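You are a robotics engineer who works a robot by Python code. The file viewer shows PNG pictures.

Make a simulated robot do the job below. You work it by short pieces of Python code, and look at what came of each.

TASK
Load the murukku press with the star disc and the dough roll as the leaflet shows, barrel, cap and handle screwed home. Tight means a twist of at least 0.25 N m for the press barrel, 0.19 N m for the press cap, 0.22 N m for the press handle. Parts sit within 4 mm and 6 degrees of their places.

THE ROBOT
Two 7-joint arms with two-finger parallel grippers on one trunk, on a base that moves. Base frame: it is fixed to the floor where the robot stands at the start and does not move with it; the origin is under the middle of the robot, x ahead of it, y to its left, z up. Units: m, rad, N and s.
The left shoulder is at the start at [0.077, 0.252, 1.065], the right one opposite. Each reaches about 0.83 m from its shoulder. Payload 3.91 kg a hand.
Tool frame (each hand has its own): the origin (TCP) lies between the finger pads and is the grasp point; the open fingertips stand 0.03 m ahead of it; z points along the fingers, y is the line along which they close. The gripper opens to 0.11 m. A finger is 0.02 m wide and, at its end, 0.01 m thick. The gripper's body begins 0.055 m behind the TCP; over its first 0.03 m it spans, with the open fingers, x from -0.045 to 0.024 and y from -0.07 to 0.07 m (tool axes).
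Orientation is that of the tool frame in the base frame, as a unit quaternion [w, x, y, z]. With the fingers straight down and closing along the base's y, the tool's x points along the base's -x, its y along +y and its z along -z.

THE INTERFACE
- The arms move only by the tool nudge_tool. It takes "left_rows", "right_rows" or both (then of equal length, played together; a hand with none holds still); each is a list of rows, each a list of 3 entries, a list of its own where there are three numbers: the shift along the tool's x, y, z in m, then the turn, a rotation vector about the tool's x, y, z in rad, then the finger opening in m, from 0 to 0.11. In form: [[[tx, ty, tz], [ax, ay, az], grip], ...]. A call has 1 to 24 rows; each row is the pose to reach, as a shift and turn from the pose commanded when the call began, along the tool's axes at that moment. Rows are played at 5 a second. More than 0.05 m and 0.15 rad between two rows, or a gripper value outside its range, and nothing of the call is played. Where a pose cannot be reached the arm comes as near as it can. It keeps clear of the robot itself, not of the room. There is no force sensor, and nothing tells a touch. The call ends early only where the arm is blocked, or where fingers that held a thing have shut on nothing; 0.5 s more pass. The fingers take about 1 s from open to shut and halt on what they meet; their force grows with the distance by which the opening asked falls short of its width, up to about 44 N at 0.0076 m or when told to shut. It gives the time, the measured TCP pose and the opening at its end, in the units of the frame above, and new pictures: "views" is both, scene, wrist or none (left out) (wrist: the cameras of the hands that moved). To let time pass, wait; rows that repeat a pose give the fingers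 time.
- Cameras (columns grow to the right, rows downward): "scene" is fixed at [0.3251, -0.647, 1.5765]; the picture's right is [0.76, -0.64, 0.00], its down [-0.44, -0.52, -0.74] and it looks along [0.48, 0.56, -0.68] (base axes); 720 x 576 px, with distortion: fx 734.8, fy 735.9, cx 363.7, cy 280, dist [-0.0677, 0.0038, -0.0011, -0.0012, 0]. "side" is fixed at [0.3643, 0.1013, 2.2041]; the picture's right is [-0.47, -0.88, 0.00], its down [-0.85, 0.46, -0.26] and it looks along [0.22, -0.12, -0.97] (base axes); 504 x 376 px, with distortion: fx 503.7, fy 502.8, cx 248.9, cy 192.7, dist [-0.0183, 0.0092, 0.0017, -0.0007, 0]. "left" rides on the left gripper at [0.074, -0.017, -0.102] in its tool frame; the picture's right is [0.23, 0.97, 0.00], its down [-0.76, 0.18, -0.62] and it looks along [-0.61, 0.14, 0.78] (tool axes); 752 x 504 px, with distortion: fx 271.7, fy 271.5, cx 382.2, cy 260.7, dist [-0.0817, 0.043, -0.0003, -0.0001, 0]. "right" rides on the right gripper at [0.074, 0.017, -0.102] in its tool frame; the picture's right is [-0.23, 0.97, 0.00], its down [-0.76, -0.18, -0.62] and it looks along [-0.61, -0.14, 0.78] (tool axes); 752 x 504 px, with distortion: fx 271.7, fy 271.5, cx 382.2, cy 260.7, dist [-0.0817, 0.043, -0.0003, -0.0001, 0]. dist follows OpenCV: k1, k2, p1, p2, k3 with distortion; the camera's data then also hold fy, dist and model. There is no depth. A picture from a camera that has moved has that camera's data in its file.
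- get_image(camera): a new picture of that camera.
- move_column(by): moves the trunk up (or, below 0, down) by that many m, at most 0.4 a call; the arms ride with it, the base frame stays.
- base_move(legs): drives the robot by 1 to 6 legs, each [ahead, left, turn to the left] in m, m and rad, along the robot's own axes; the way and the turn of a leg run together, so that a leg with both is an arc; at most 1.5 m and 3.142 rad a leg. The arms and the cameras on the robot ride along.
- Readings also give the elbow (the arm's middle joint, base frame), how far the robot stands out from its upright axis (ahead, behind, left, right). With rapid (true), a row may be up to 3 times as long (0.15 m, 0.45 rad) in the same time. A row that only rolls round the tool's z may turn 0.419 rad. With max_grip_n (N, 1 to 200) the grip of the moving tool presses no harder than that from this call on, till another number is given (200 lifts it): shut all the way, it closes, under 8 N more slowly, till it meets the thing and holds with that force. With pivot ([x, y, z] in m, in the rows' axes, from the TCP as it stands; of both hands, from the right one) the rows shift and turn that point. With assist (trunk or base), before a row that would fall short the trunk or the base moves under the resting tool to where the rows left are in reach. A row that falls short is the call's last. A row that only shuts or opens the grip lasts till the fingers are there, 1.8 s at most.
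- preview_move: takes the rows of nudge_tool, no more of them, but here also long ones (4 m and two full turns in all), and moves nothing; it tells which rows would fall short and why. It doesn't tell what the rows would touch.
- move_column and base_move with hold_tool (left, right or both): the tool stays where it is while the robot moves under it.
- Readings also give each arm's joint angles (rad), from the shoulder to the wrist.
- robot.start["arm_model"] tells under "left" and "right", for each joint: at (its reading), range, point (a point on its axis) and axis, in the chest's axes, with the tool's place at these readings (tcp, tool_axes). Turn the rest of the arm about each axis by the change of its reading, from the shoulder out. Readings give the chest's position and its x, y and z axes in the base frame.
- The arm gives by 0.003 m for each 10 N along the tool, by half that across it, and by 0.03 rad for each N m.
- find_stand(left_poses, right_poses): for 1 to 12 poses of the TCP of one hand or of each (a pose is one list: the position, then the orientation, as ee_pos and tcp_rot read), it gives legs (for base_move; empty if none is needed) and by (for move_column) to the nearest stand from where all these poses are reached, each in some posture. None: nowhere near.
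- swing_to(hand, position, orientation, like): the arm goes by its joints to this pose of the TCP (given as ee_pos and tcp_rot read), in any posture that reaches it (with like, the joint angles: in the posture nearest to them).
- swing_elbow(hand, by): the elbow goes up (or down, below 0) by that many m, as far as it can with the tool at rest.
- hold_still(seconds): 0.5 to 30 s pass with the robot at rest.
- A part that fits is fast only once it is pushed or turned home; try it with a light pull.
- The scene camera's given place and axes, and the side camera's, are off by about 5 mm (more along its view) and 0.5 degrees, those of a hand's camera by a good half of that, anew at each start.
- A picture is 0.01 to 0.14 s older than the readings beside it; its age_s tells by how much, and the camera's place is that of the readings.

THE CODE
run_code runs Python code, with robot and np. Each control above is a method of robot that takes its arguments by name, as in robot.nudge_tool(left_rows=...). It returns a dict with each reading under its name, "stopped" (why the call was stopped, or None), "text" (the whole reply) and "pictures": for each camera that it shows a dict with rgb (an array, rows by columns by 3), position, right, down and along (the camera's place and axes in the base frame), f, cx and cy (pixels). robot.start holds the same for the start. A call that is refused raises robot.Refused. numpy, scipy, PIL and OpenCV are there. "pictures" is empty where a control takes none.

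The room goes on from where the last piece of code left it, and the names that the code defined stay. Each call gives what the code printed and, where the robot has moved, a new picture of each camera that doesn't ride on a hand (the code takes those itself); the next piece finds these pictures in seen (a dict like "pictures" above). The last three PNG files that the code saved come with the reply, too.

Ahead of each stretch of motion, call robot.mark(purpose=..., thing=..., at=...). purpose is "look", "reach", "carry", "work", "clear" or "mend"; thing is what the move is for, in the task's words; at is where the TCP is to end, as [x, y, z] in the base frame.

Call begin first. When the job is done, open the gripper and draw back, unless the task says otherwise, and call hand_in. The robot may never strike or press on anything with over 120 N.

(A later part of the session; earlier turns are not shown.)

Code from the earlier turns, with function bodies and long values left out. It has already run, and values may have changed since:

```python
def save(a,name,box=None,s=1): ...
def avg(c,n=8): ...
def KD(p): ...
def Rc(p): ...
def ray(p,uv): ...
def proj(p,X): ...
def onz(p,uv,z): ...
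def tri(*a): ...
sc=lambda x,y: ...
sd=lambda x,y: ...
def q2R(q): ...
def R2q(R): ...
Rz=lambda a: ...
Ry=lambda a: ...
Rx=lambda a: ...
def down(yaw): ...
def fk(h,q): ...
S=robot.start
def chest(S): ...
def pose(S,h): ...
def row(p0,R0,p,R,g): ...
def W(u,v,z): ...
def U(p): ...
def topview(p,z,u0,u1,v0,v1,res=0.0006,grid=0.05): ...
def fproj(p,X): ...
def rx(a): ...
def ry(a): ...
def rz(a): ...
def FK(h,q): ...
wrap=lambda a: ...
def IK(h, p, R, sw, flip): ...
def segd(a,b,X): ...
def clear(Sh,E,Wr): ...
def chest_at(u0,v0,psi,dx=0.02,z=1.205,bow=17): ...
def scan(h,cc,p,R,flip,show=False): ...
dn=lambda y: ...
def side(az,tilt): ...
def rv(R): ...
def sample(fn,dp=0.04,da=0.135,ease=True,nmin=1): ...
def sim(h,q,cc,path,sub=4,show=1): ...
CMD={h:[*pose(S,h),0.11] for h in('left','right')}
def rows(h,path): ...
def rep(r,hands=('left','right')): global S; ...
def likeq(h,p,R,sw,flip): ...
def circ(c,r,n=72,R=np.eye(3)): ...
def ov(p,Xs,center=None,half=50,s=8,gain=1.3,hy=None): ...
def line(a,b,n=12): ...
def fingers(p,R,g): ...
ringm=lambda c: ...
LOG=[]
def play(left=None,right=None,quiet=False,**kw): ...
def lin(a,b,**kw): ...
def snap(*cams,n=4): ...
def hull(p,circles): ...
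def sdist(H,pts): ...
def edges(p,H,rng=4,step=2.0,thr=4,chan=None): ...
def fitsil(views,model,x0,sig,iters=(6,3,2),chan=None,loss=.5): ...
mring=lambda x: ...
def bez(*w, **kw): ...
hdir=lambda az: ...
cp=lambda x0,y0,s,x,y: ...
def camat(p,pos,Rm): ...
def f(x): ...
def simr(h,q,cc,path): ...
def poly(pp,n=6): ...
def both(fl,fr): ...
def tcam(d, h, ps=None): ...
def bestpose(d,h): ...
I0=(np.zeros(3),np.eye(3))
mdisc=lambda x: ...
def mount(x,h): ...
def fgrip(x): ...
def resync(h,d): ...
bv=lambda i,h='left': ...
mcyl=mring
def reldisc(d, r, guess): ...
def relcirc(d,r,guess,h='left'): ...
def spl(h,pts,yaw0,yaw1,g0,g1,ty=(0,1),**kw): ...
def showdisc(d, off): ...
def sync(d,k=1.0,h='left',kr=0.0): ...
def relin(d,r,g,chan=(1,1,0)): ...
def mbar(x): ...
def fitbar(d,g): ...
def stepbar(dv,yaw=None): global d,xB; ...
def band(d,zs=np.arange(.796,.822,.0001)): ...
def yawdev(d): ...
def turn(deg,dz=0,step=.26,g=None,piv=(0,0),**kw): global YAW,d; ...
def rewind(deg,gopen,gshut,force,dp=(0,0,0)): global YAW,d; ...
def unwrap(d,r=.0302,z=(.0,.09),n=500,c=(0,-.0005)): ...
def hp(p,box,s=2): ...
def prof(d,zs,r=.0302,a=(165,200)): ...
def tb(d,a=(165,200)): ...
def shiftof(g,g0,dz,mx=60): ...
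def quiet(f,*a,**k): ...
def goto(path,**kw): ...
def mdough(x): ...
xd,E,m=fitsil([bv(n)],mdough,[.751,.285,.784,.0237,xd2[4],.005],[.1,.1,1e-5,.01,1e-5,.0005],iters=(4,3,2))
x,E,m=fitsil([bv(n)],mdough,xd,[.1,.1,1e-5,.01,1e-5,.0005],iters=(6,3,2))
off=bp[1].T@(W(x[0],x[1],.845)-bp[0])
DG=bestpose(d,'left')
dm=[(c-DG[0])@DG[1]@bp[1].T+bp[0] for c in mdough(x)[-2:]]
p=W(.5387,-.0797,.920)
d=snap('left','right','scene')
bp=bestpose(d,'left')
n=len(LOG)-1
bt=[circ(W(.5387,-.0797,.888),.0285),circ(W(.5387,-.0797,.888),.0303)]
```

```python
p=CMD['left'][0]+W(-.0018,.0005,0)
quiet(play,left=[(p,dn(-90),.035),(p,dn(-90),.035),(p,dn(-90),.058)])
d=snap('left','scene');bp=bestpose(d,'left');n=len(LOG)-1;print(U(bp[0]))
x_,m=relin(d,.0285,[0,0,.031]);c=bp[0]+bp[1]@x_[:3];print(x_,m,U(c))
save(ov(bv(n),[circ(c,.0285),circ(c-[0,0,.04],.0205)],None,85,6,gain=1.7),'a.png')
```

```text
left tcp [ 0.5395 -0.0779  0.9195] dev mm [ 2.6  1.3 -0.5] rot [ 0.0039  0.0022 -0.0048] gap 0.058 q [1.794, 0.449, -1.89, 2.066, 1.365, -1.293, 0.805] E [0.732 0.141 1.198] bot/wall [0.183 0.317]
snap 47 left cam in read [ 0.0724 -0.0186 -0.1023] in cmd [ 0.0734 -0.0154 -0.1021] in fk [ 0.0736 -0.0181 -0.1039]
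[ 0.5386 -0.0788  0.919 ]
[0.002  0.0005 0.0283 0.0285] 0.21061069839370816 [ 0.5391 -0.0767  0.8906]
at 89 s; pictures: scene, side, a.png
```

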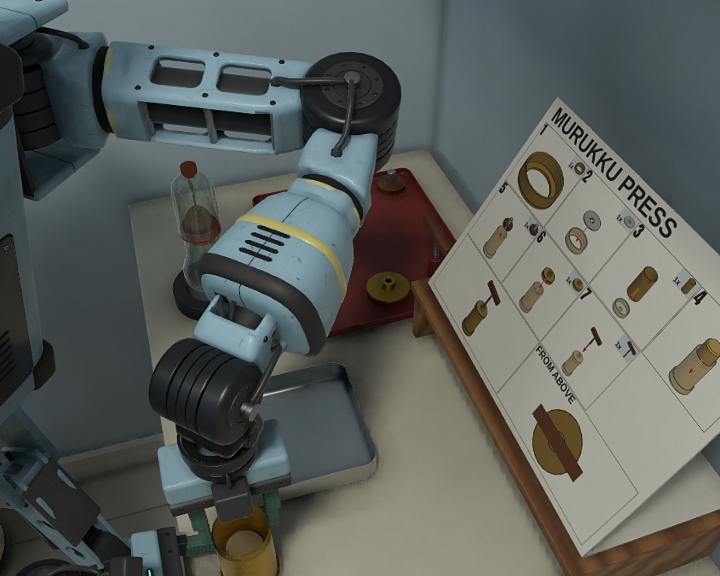

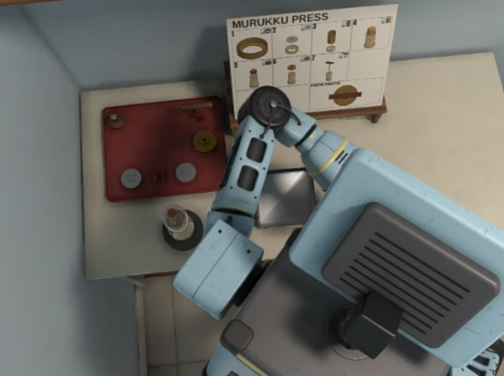

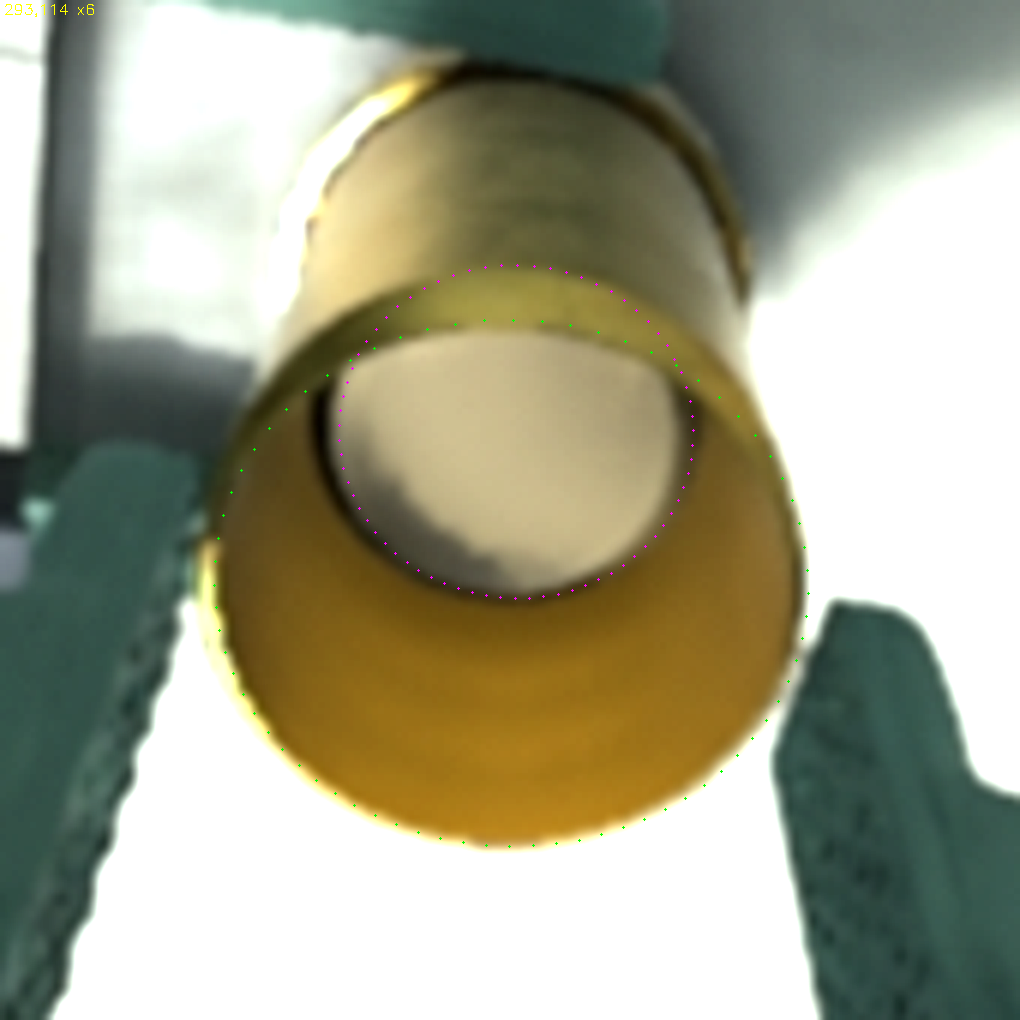

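```python
robot.mark(purpose='reach',thing='press piston',at=W(.935,.552,.839).tolist())
CMD['left'][0]=CMD['left'][0]+W(.002,0,0)
path=spl('left',[(.54,-.075,1.02),(.72,.14,1.03),(.9,.38,1.02),(.94,.54,1.0),(.935,.552,.885)],-90,20,.058,.04,ty=(.05,.95),da=.14,dp=.045)
sim('left',S['left_joint angles'],chest(S),path,show=3)
goto(path);YAW=20
d=snap('left','scene');bp=bestpose(d,'left');n=len(LOG)-1;print(U(bp[0]),U(rv(bp[1]@dn(20).T)))
xp,E,m=fitsil([bv(9),bv(n)],mdisc,[.9345,.551,.825,.008],[.1,.1,.1,.01],iters=(8,4,2));print('knob',xp,m)
xq,E,m=fitsil([bv(9),bv(n)],mcyl,[xp[0],xp[1],.785,.026,.012],[.1,.1,.003,.01,.005],iters=(5,3,2));print('piston',xq,m)
save(np.hstack([ov(bv(i),mdisc(xp)+mcyl(xq),None,70,6,gain=1.7) for i in(9,n)]),'a.png')
```

```text
0 [ 1.84  0.48 -1.86  2.1   1.41 -1.32  0.81] tcp [ 0.543 -0.074  0.941] E [0.74 0.15 1.21] W [ 0.54 -0.07  1.13] bot 0.185 wall 0.317 err 0.000
3 [ 1.97  0.88 -1.84  2.31  1.51 -1.39  0.86] tcp [0.615 0.017 0.995] E [0.75 0.29 1.24] W [0.61 0.02 1.19] bot 0.165 wall 0.309 err 0.000
6 [ 2.04  1.33 -1.86  2.33  1.53 -1.46  0.78] tcp [0.693 0.121 1.011] E [0.71 0.43 1.23] W [0.69 0.12 1.2 ] bot 0.138 wall 0.168 err 0.000
9 [ 2.07  1.66 -1.85  2.18  1.52 -1.54  0.64] tcp [0.769 0.228 1.013] E [0.65 0.51 1.21] W [0.77 0.23 1.2 ] bot 0.127 wall 0.084 err 0.000
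12 [ 2.07  1.81 -1.83  1.88  1.51 -1.55  0.54] tcp [0.84  0.339 1.006] E [0.61 0.54 1.2 ] W [0.84 0.34 1.2 ] bot 0.128 wall 0.055 err 0.000
15 [ 2.06  1.8  -1.88  1.45  1.53 -1.47  0.45] tcp [0.901 0.452 0.982] E [0.61 0.54 1.2 ] W [0.9  0.45 1.17] bot 0.128 wall 0.055 err 0.000
18 [ 1.98  1.62 -2.21  0.91  1.89 -1.18  0.3 ] tcp [0.935 0.547 0.906] E [0.65 0.51 1.21] W [0.94 0.55 1.1 ] bot 0.121 wall 0.058 err 0.000
19 [ 1.91  1.57 -2.3   0.85  2.05 -1.09  0.24] tcp [0.935 0.552 0.885] E [0.66 0.49 1.2 ] W [0.94 0.55 1.07] bot 0.119 wall 0.053 err 0.000
20 [ 1.91  1.57 -2.3   0.85  2.05 -1.09  0.24] bot 0.119 wall 0.052 lim 0.17 err 0.000 [0.66 0.49 1.2 ]
left tcp [0.9364 0.553  0.8823] dev mm [ 1.4  1.  -2.7] rot [-0.0014  0.0037 -0.0008] gap 0.0405 q [1.805, 1.539, -2.248, 0.808, 2.112, -1.08, 0.206] E [0.665 0.487 1.202] bot/wall [0.118 0.052]
snap 48 left cam in read [ 0.0742 -0.0172 -0.1017] in cmd [ 0.0721 -0.0167 -0.0993] in fk [ 0.0748 -0.0167 -0.1028]
[0.9364 0.5526 0.8816] [-0.0028  0.0047 -0.0009]
knob [0.9371 0.5535 0.8213 0.0082] 0.0810255282930683
piston [0.9403 0.5567 0.7783 0.0268 0.0129] 0.303614604203176
at 93 s; pictures: scene, side, a.png
```

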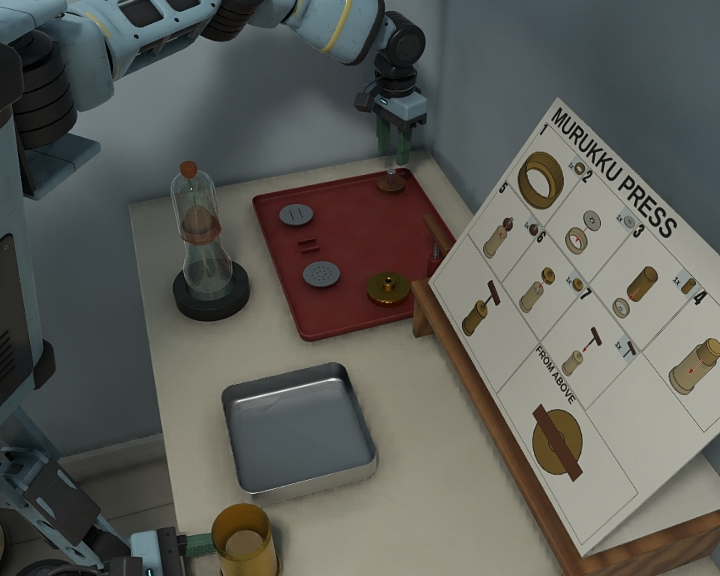

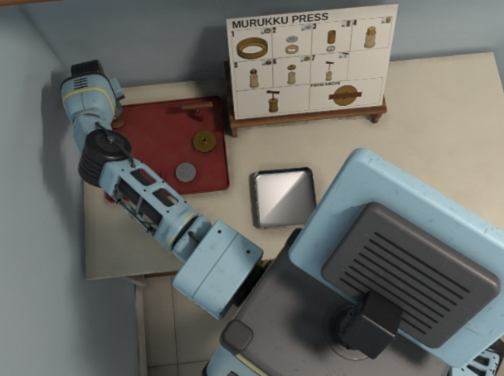

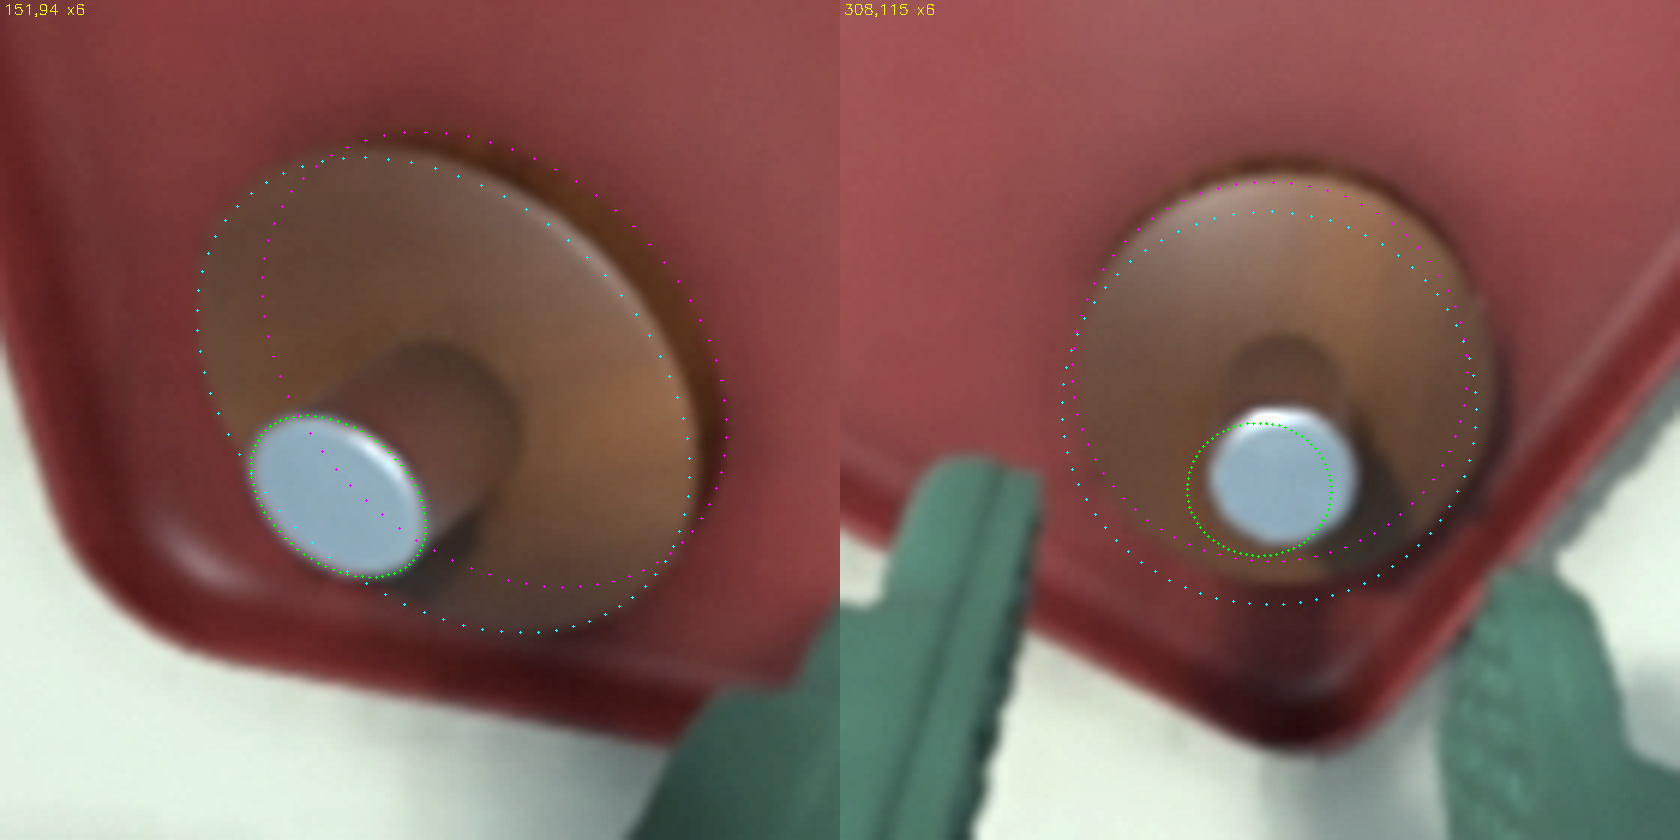

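```python
c0=U(onz(bv(n),cp(308,115,6,1283-840,476),.821))
xp,E,m=fitsil([bv(n)],mdisc,[*c0,.008],[.1,.1,1e-5,.01],iters=(3,2));print('knob',xp,m)
xq,E,m=fitsil([bv(n)],mcyl,[xp[0],xp[1],.7845,.026,.011],[.1,.1,1e-5,.01,.002],iters=(3,2));print('piston',xq,m)
sync(d,.7,kr=.5);p=W(xp[0],xp[1],.8365)
goto(bez(CMD['left'],(p+[0,0,.025],dn(20),.036),(p,dn(20),.032),dp=.02))
d=snap('left','scene');bp=bestpose(d,'left');n=len(LOG)-1;print(U(bp[0]),U(rv(bp[1]@dn(20).T)))
xp2,E,m=fitsil([bv(n)],mdisc,xp,[.1,.1,1e-5,.01],iters=(8,4,2));print('knob',xp2,m,bp[1].T@(W(*xp2[:3])-bp[0]))
xq2,E,m=fitsil([bv(n)],mcyl,[xp2[0],xp2[1],.7845,xq[3],.011],[.1,.1,1e-5,.01,.002],iters=(3,2));print('piston',xq2,m)
save(np.hstack([ov(bv(n),mdisc(xp2)+mcyl(xq2)+[fingers(*bp,.036)],(378,225),70,6,gain=1.7),ov(d['scene'],[],(391,172),30,14,gain=1.7)]),'a.png')
```

```text
knob [0.9344 0.5549 0.821  0.0082] 0.09566224528984435
piston [0.9375 0.557  0.7845 0.0271 0.004 ] 0.13506567491938704
4 [ 1.56  1.42 -2.32  0.69  2.45 -0.96  0.07] bot 0.104 wall 0.050 lim 0.25 err 0.000 [0.69 0.46 1.18]
left tcp [0.9354 0.5549 0.8382] dev mm [1.  0.  1.7] rot [ 0.0033 -0.003  -0.0028] gap 0.0337 q [1.44, 1.442, -2.108, 0.7, 2.347, -0.976, 0.103] E [0.681 0.468 1.183] bot/wall [0.103 0.05 ]
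snap 49 left cam in read [ 0.0737 -0.0174 -0.1036] in cmd [ 0.0732 -0.0177 -0.105 ] in fk [ 0.0734 -0.0178 -0.1034]
[0.9351 0.5548 0.8385] [ 0.0021 -0.0018 -0.0019]
knob [0.9352 0.555  0.821  0.0081] 0.10159099379103509 [-0.0001  0.0001  0.0175]
piston [0.9352 0.5553 0.7845 0.026  0.012 ] 0.16798367430211414
at 94 s; pictures: scene, side, a.png
```

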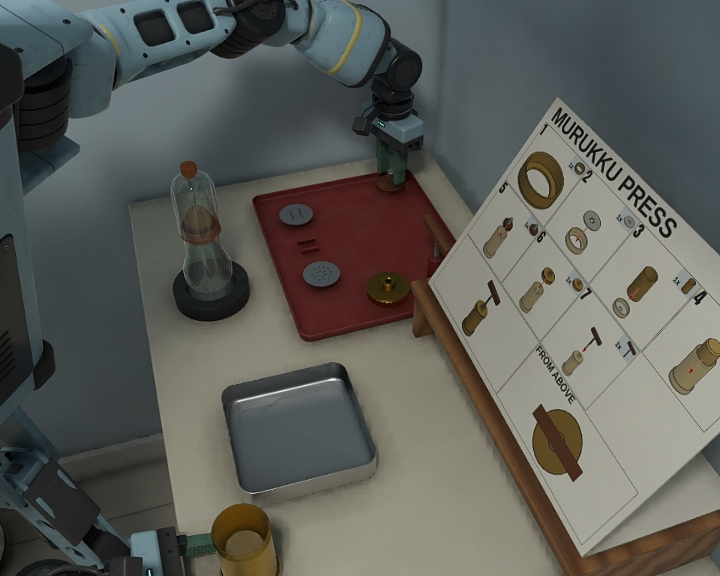

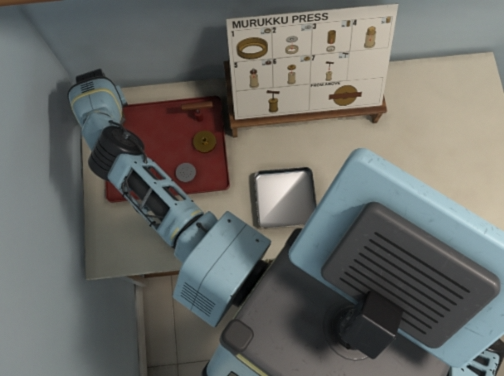

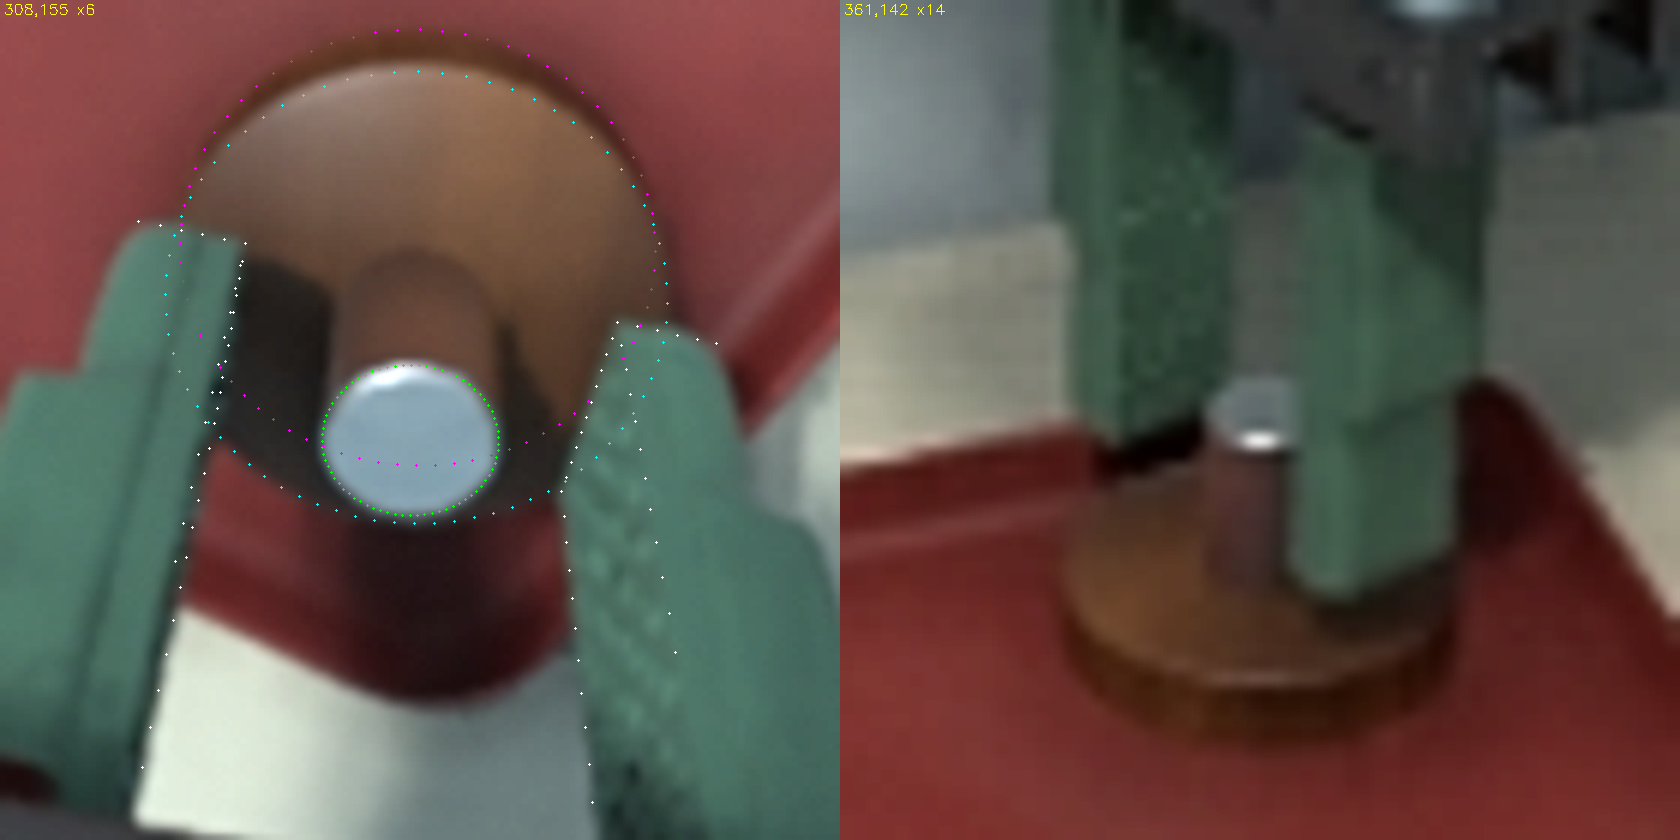

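```python
r=play(left=[(CMD['left'][0],dn(20),0.0)],max_grip_n=15);rep(r,['right']);print(S['chest axes'])
assert .012<S['left_finger_gap']<.019
d=snap('left');PG=bestpose(d,'left')
robot.mark(purpose='carry',thing='press piston',at=W(.5387,-.079,.902).tolist())
path=spl('left',[(.94,.55,.99),(.9,.38,1.03),(.72,.14,1.03),(.55,-.065,1.02),(.5387,-.079,.955)],20,-90,0,0,ty=(.05,.95),da=.14,dp=.045)
sim('left',S['left_joint angles'],chest(S),path,show=3)
goto(path);YAW=-90
d=snap('left','right','scene');bp=bestpose(d,'left');n=len(LOG)-1;print(U(bp[0]),U(rv(bp[1]@dn(-90).T)),*yawdev(d))
pm=[(c-PG[0])@PG[1]@bp[1].T+bp[0] for c in mcyl(xq2)+mdisc(xp2)]
bt=[circ(W(.5387,-.079,.888),.0285),circ(W(.5387,-.079,.888),.0303)]
save(ov(bv(n),bt+pm,None,70,8,gain=1.2),'a.png')
```

```text
NOTE ["left joints allow a turn about the tool's z of: [3.142, -2.967]"]
t 96.4 stopped None chest [0.2542, -0.0076, 1.2284] [0.1197, -0.2418, 0.9629] base [0.2457, 0.0024, -1.111] out [0.387, 0.28, 0.866, 0.411]
left tcp [0.9354 0.5549 0.8383] dev mm [1.  0.  1.8] rot [ 0.0033 -0.003  -0.0028] gap 0.0152 q [1.442, 1.442, -2.11, 0.702, 2.347, -0.976, 0.103] E [0.681 0.468 1.183] bot/wall [0.103 0.051]
t 96.4 stopped None chest [0.2542, -0.0076, 1.2284] [0.1197, -0.2418, 0.9629] base [0.2457, 0.0024, -1.111] out [0.387, 0.28, 0.866, 0.411]
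right tcp [ 0.5199 -0.0809  0.7994] dev mm [ 2.9 -0.7 -1.5] rot [0.0003 0.0056 0.0002] gap 0.0654 q [0.932, 0.363, -1.888, 1.74, -0.991, -0.955, -1.312] E [ 0.165 -0.308  0.965] bot/wall [0.42  0.686]
[[0.4273, -0.8629, -0.2698], [0.8962, 0.4437, 0.0], [0.1197, -0.2418, 0.9629]]
snap 50 left cam in read [ 0.0736 -0.0175 -0.1035] in cmd [ 0.0731 -0.0178 -0.105 ] in fk [ 0.073  -0.0175 -0.1037]
0 [ 1.54  1.5  -2.09  0.78  2.21 -1.02  0.17] tcp [0.935 0.553 0.859] E [0.67 0.48 1.19] W [0.93 0.55 1.05] bot 0.111 wall 0.052 err 0.000
3 [ 1.78  1.77 -1.75  1.34  1.64 -1.33  0.36] tcp [0.91  0.477 0.96 ] E [0.62 0.53 1.22] W [0.91 0.48 1.15] bot 0.136 wall 0.060 err 0.000
6 [ 1.8   1.81 -1.64  1.81  1.55 -1.46  0.45] tcp [0.852 0.363 0.999] E [0.6  0.54 1.22] W [0.85 0.36 1.19] bot 0.139 wall 0.052 err 0.000
9 [ 1.82  1.7  -1.61  2.13  1.54 -1.51  0.56] tcp [0.783 0.249 1.014] E [0.63 0.52 1.22] W [0.78 0.25 1.2 ] bot 0.133 wall 0.075 err 0.000
12 [ 1.82  1.4  -1.61  2.32  1.53 -1.53  0.7 ] tcp [0.707 0.139 1.016] E [0.7  0.45 1.22] W [0.71 0.14 1.21] bot 0.128 wall 0.148 err 0.000
15 [ 1.8   0.97 -1.62  2.32  1.5  -1.53  0.8 ] tcp [0.627 0.032 1.007] E [0.75 0.31 1.21] W [0.63 0.03 1.2 ] bot 0.145 wall 0.281 err 0.000
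18 [ 1.74  0.54 -1.66  2.14  1.42 -1.5   0.78] tcp [ 0.547 -0.069  0.972] E [0.74 0.17 1.19] W [ 0.55 -0.07  1.16] bot 0.173 wall 0.317 err 0.000
19 [ 1.71  0.49 -1.68  2.1   1.38 -1.48  0.79] tcp [ 0.539 -0.079  0.955] E [0.73 0.16 1.18] W [ 0.54 -0.08  1.15] bot 0.174 wall 0.317 err 0.000
20 [ 1.71  0.49 -1.68  2.1   1.38 -1.48  0.79] bot 0.111 wall 0.052 lim 0.17 err 0.000 [0.73 0.16 1.18]
left tcp [ 0.5356 -0.0805  0.9565] dev mm [-3.1 -1.5  1.5] rot [ 0.0017 -0.0011 -0.0048] gap 0.0151 q [1.705, 0.478, -1.681, 2.101, 1.374, -1.487, 0.794] E [0.733 0.153 1.177] bot/wall [0.176 0.318]
snap 51 left cam in read [ 0.073  -0.0166 -0.1015] in cmd [ 0.0714 -0.0195 -0.1031] in fk [ 0.0739 -0.0165 -0.1028]
snap 51 right cam in read [ 0.0735  0.0163 -0.1034] in cmd [ 0.0729  0.0169 -0.1   ] in fk [ 0.0735  0.0152 -0.1025]
[ 0.5357 -0.0808  0.9556] [ 0.003  -0.0008 -0.0037] [-3.  -1.8  0.6] [ 0.003  -0.0008 -0.0037] [ 2.3 -0.9 -1.5] [ 0.0002  0.0042 -0.0017]
at 101 s; pictures: scene, side, a.png
```

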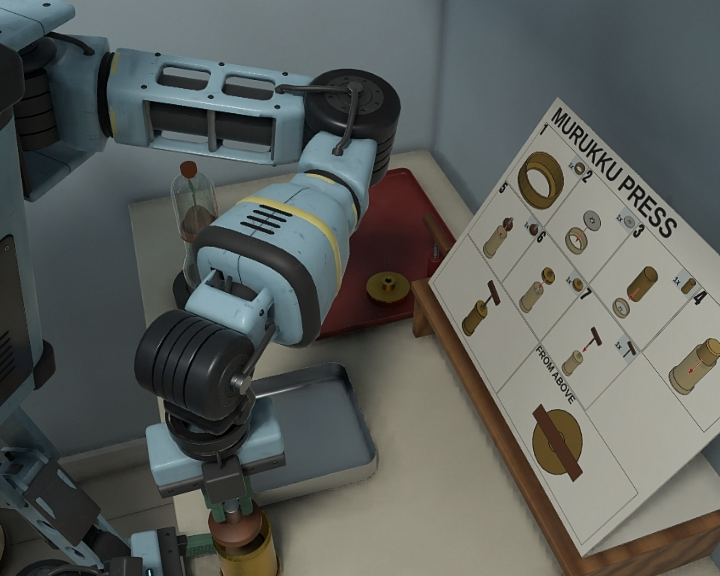

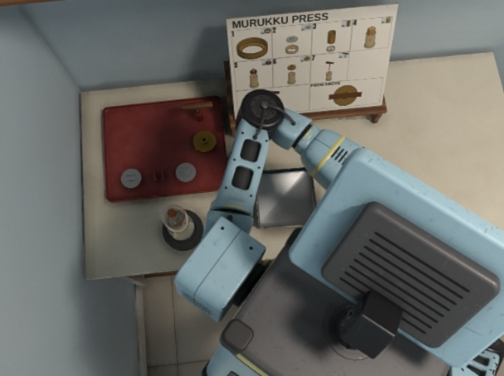

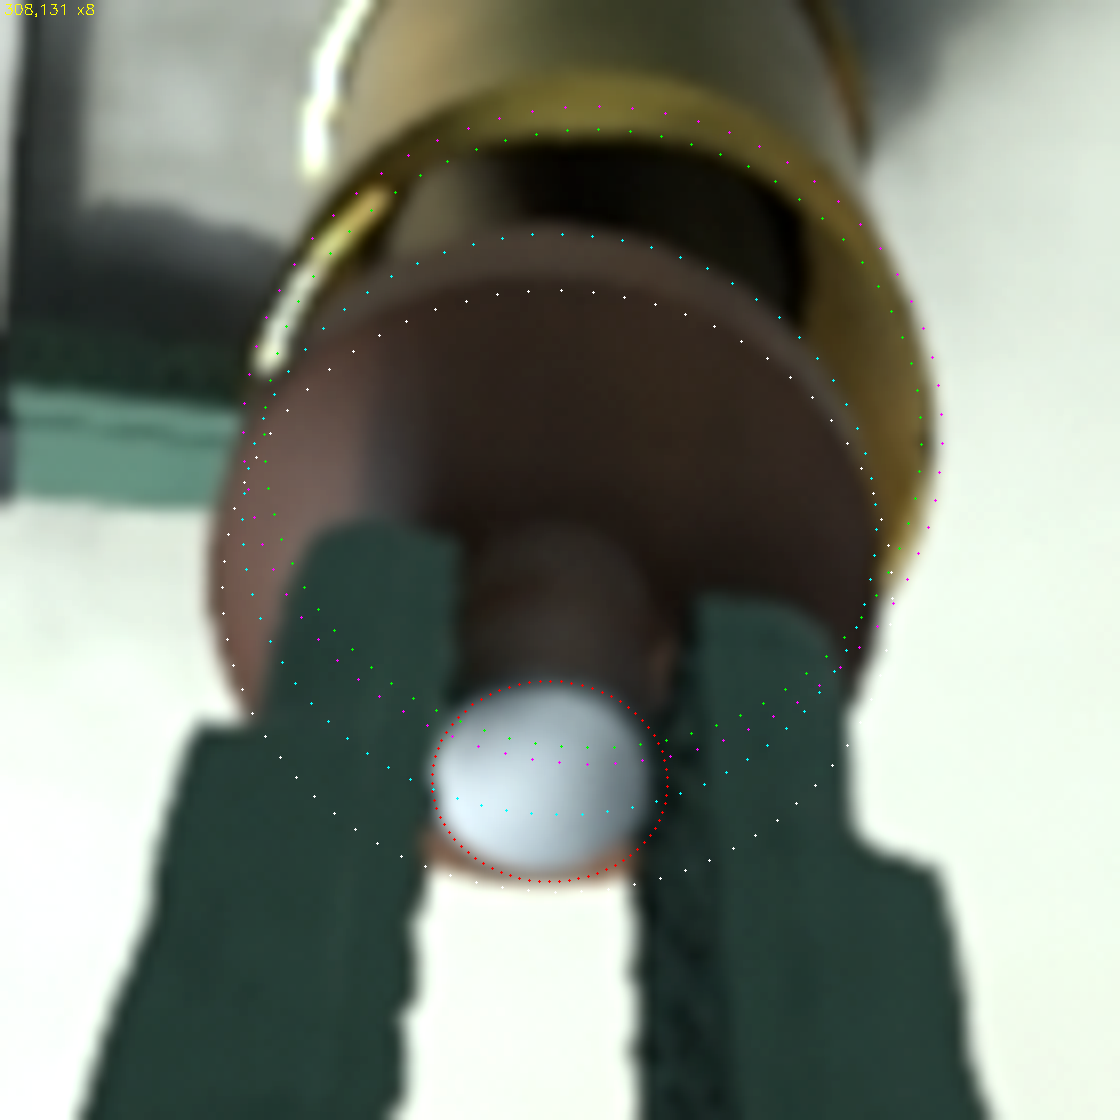

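```python
p=CMD['left'][0]+W(.0028,.0004,-.011)
quiet(play,left=[(p+[0,0,.005],dn(-90),0),(p,dn(-90),0)])
d=snap('left');bp=bestpose(d,'left');n=len(LOG)-1;print(U(bp[0]))
v=tcam(d,'left',I0);c=np.array([.0008,-.0006,0])
save(ov(v,[circ(c+[0,0,bp[0][2]-.888],.0285),circ(c+[0,0,bp[0][2]-.888],.0303),circ(c+[0,0,.054],.0262),circ(c+[0,0,.042],.0262)],None,60,9,gain=1.4),'a.png')
```

```text
left tcp [ 0.5403 -0.0791  0.944 ] dev mm [-1.2 -0.5  0. ] rot [ 0.0005 -0.0028 -0.0048] gap 0.0151 q [1.686, 0.492, -1.693, 2.094, 1.349, -1.473, 0.777] E [0.735 0.16  1.171] bot/wall [0.172 0.318]
snap 52 left cam in read [ 0.0723 -0.0176 -0.103 ] in cmd [ 0.0718 -0.0187 -0.103 ] in fk [ 0.0726 -0.0179 -0.1022]
[ 0.5401 -0.0795  0.9443]
at 102 s; pictures: scene, side, a.png
```

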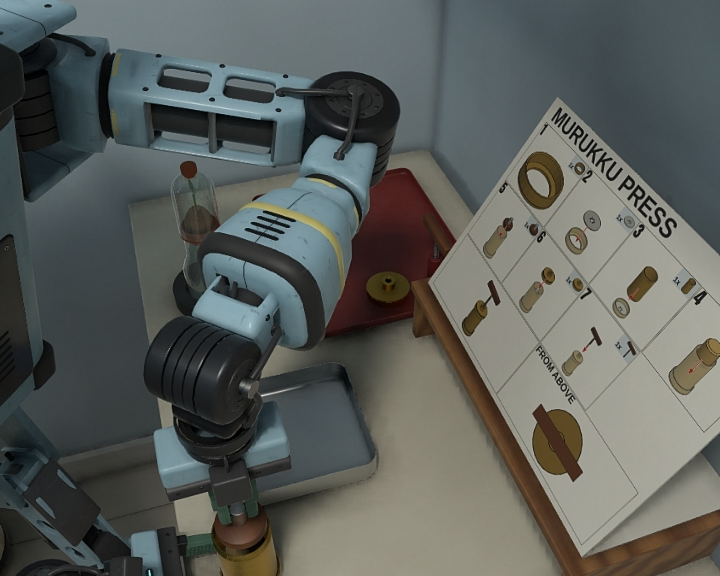

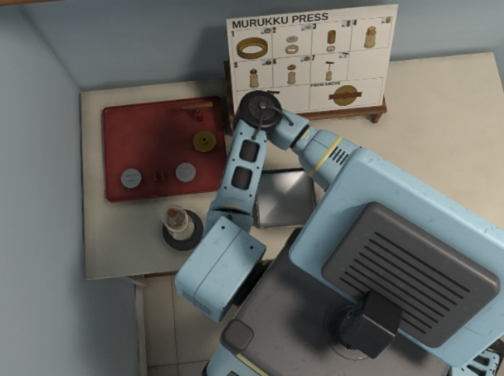

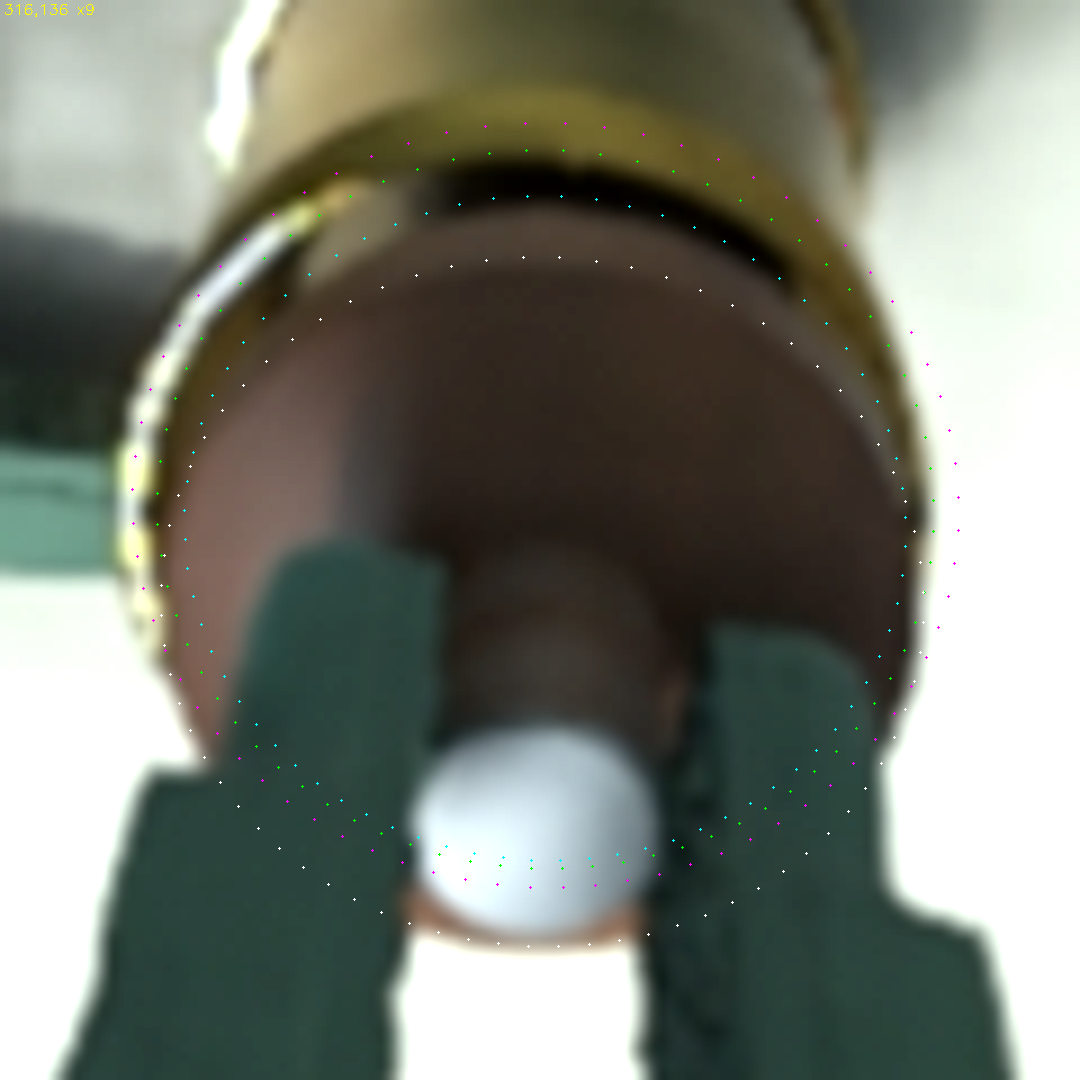

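```python
p=CMD['left'][0]+W(-.0007,0,-.003);p2=p+[0,0,-.0395]
quiet(play,left=[(p,dn(-90),0)]+lin((p,dn(-90),0),(p2+[0,0,.002],dn(-90),0),dp=.01)+[(p2,dn(-90),0)])
d=snap('left','right','scene');bp=bestpose(d,'left');n=len(LOG)-1;print(U(bp[0]),*yawdev(d))
v=tcam(d,'left',I0)
save(np.hstack([ov(v,[circ(c+[0,0,bp[0][2]-.888],.0285),circ(c+[0,0,.042],.0262)],None,80,5,gain=1.4),ov(d['scene'],[],(242,530),40,10,gain=1.5)]),'a.png')
```

```text
left tcp [ 0.5383 -0.0788  0.9027] dev mm [-2.5 -0.2  1.2] rot [ 0.0005 -0.0028 -0.002 ] gap 0.0151 q [1.611, 0.48, -1.745, 2.049, 1.253, -1.422, 0.768] E [0.729 0.16  1.146] bot/wall [0.164 0.318]
snap 53 left cam in read [ 0.074  -0.0168 -0.1024] in cmd [ 0.0738 -0.0194 -0.1036] in fk [ 0.0743 -0.0177 -0.1027]
snap 53 right cam in read [ 0.0735  0.0162 -0.1033] in cmd [ 0.0729  0.0166 -0.0999] in fk [ 0.0731  0.0157 -0.1025]
[ 0.5384 -0.0786  0.9025] [-2.4 -0.   1. ] [ 0.0011 -0.0006 -0.0024] [ 2.4 -0.4 -1.3] [ 0.0006  0.0038 -0.0012]
at 103 s; pictures: scene, side, a.png
```

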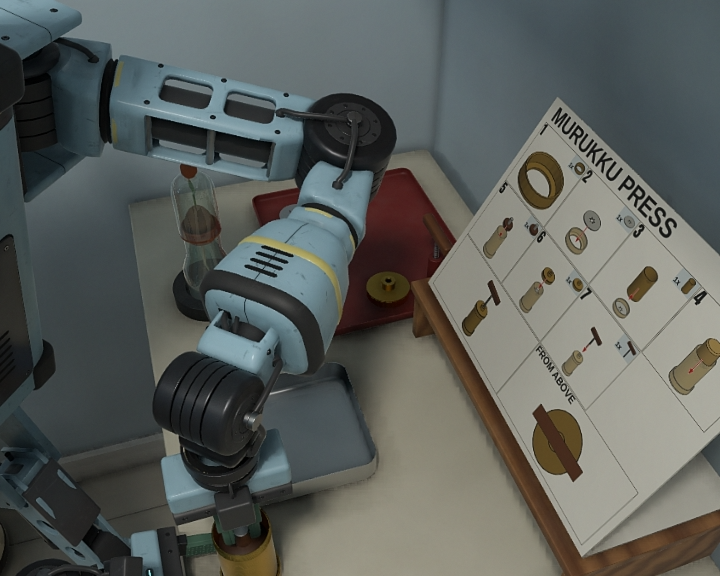

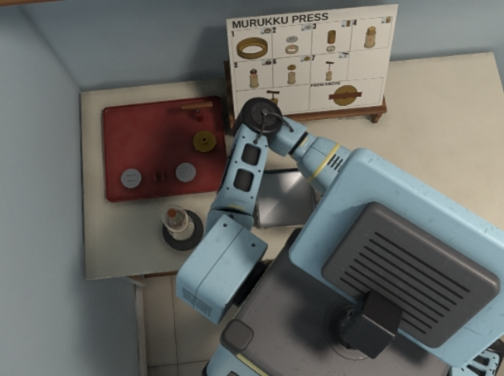

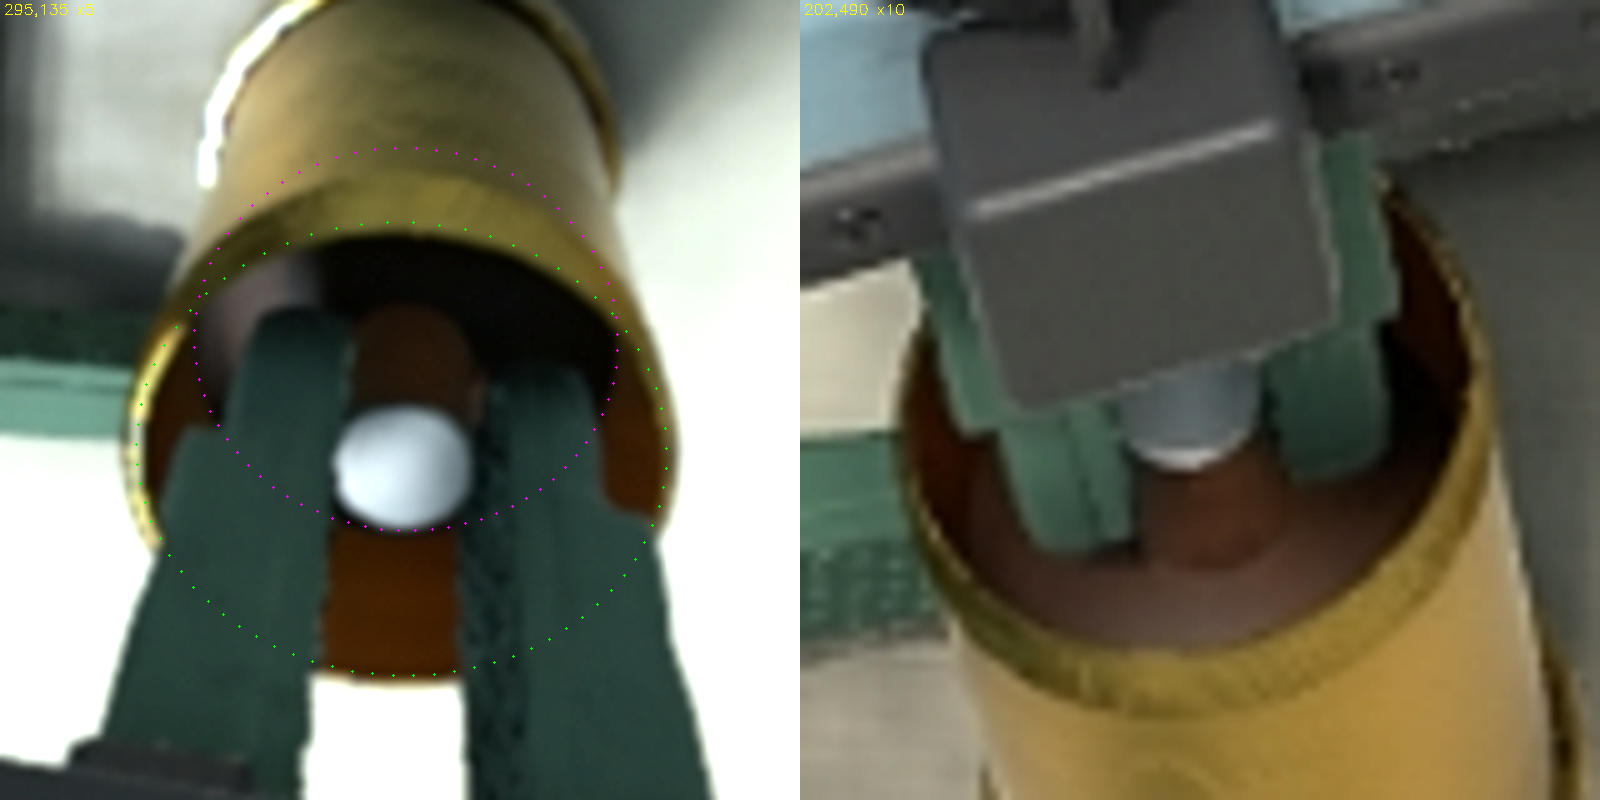

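```python
p=CMD['left'][0]+W(0,-.0004,-.001)
quiet(play,left=[(p,dn(-90),0)])
robot.mark(purpose='clear',thing='press piston',at=(p+[0,0,.03]).tolist())
quiet(play,left=[(p,dn(-90),.021),(p+[0,0,.012],dn(-90),.021),(p+[0,0,.032],dn(-90),.021)])
d=snap('left','scene');bp=bestpose(d,'left');n=len(LOG)-1;print(U(bp[0]))
xk,E,m=fitsil([bv(n)],mdisc,[.538,-.079,.884,.0081],[.1,.1,1e-5,.01],iters=(8,4,2));print('knob',xk,m)
save(np.hstack([ov(bv(n),bt+mdisc(xk),None,80,5,gain=1.4),ov(d['scene'],[],(242,530),40,10,gain=1.5)]),'a.png')
mcap=lambda x:[circ(W(x[0],x[1],x[2]),x[3])]
xc,E,m=fitsil([bv(19)],mcap,[.838,.295,.799,.034],[.1,.1,1e-5,.01],iters=(8,4,2));print('cap',xc,m)
save(np.hstack([ov(bv(i),mcap(xc),None,80,5,gain=1.4) for i in(19,42)]),'b.png')
```

```text
left tcp [ 0.5397 -0.0805  0.901 ] dev mm [-1.1 -1.5  0.5] rot [ 0.0005 -0.0028 -0.0048] gap 0.0151 q [1.609, 0.478, -1.745, 2.042, 1.251, -1.421, 0.763] E [0.729 0.16  1.148] bot/wall [0.164 0.318]
left tcp [ 0.5414 -0.0784  0.9303] dev mm [ 0.6  0.6 -2.2] rot [ 0.0005 -0.0028 -0.0048] gap 0.0212 q [1.669, 0.49, -1.716, 2.082, 1.321, -1.452, 0.773] E [0.733 0.161 1.166] bot/wall [0.17  0.318]
snap 54 left cam in read [ 0.0732 -0.0179 -0.1045] in cmd [ 0.0738 -0.0172 -0.1023] in fk [ 0.0738 -0.0173 -0.1028]
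[ 0.5409 -0.0786  0.9315]
knob [ 0.5388 -0.0789  0.884   0.0076] 0.0939907211414095
cap [0.8358 0.2932 0.799  0.0338] 0.09994381648147055
at 105 s; pictures: scene, side, a.png, b.png
```

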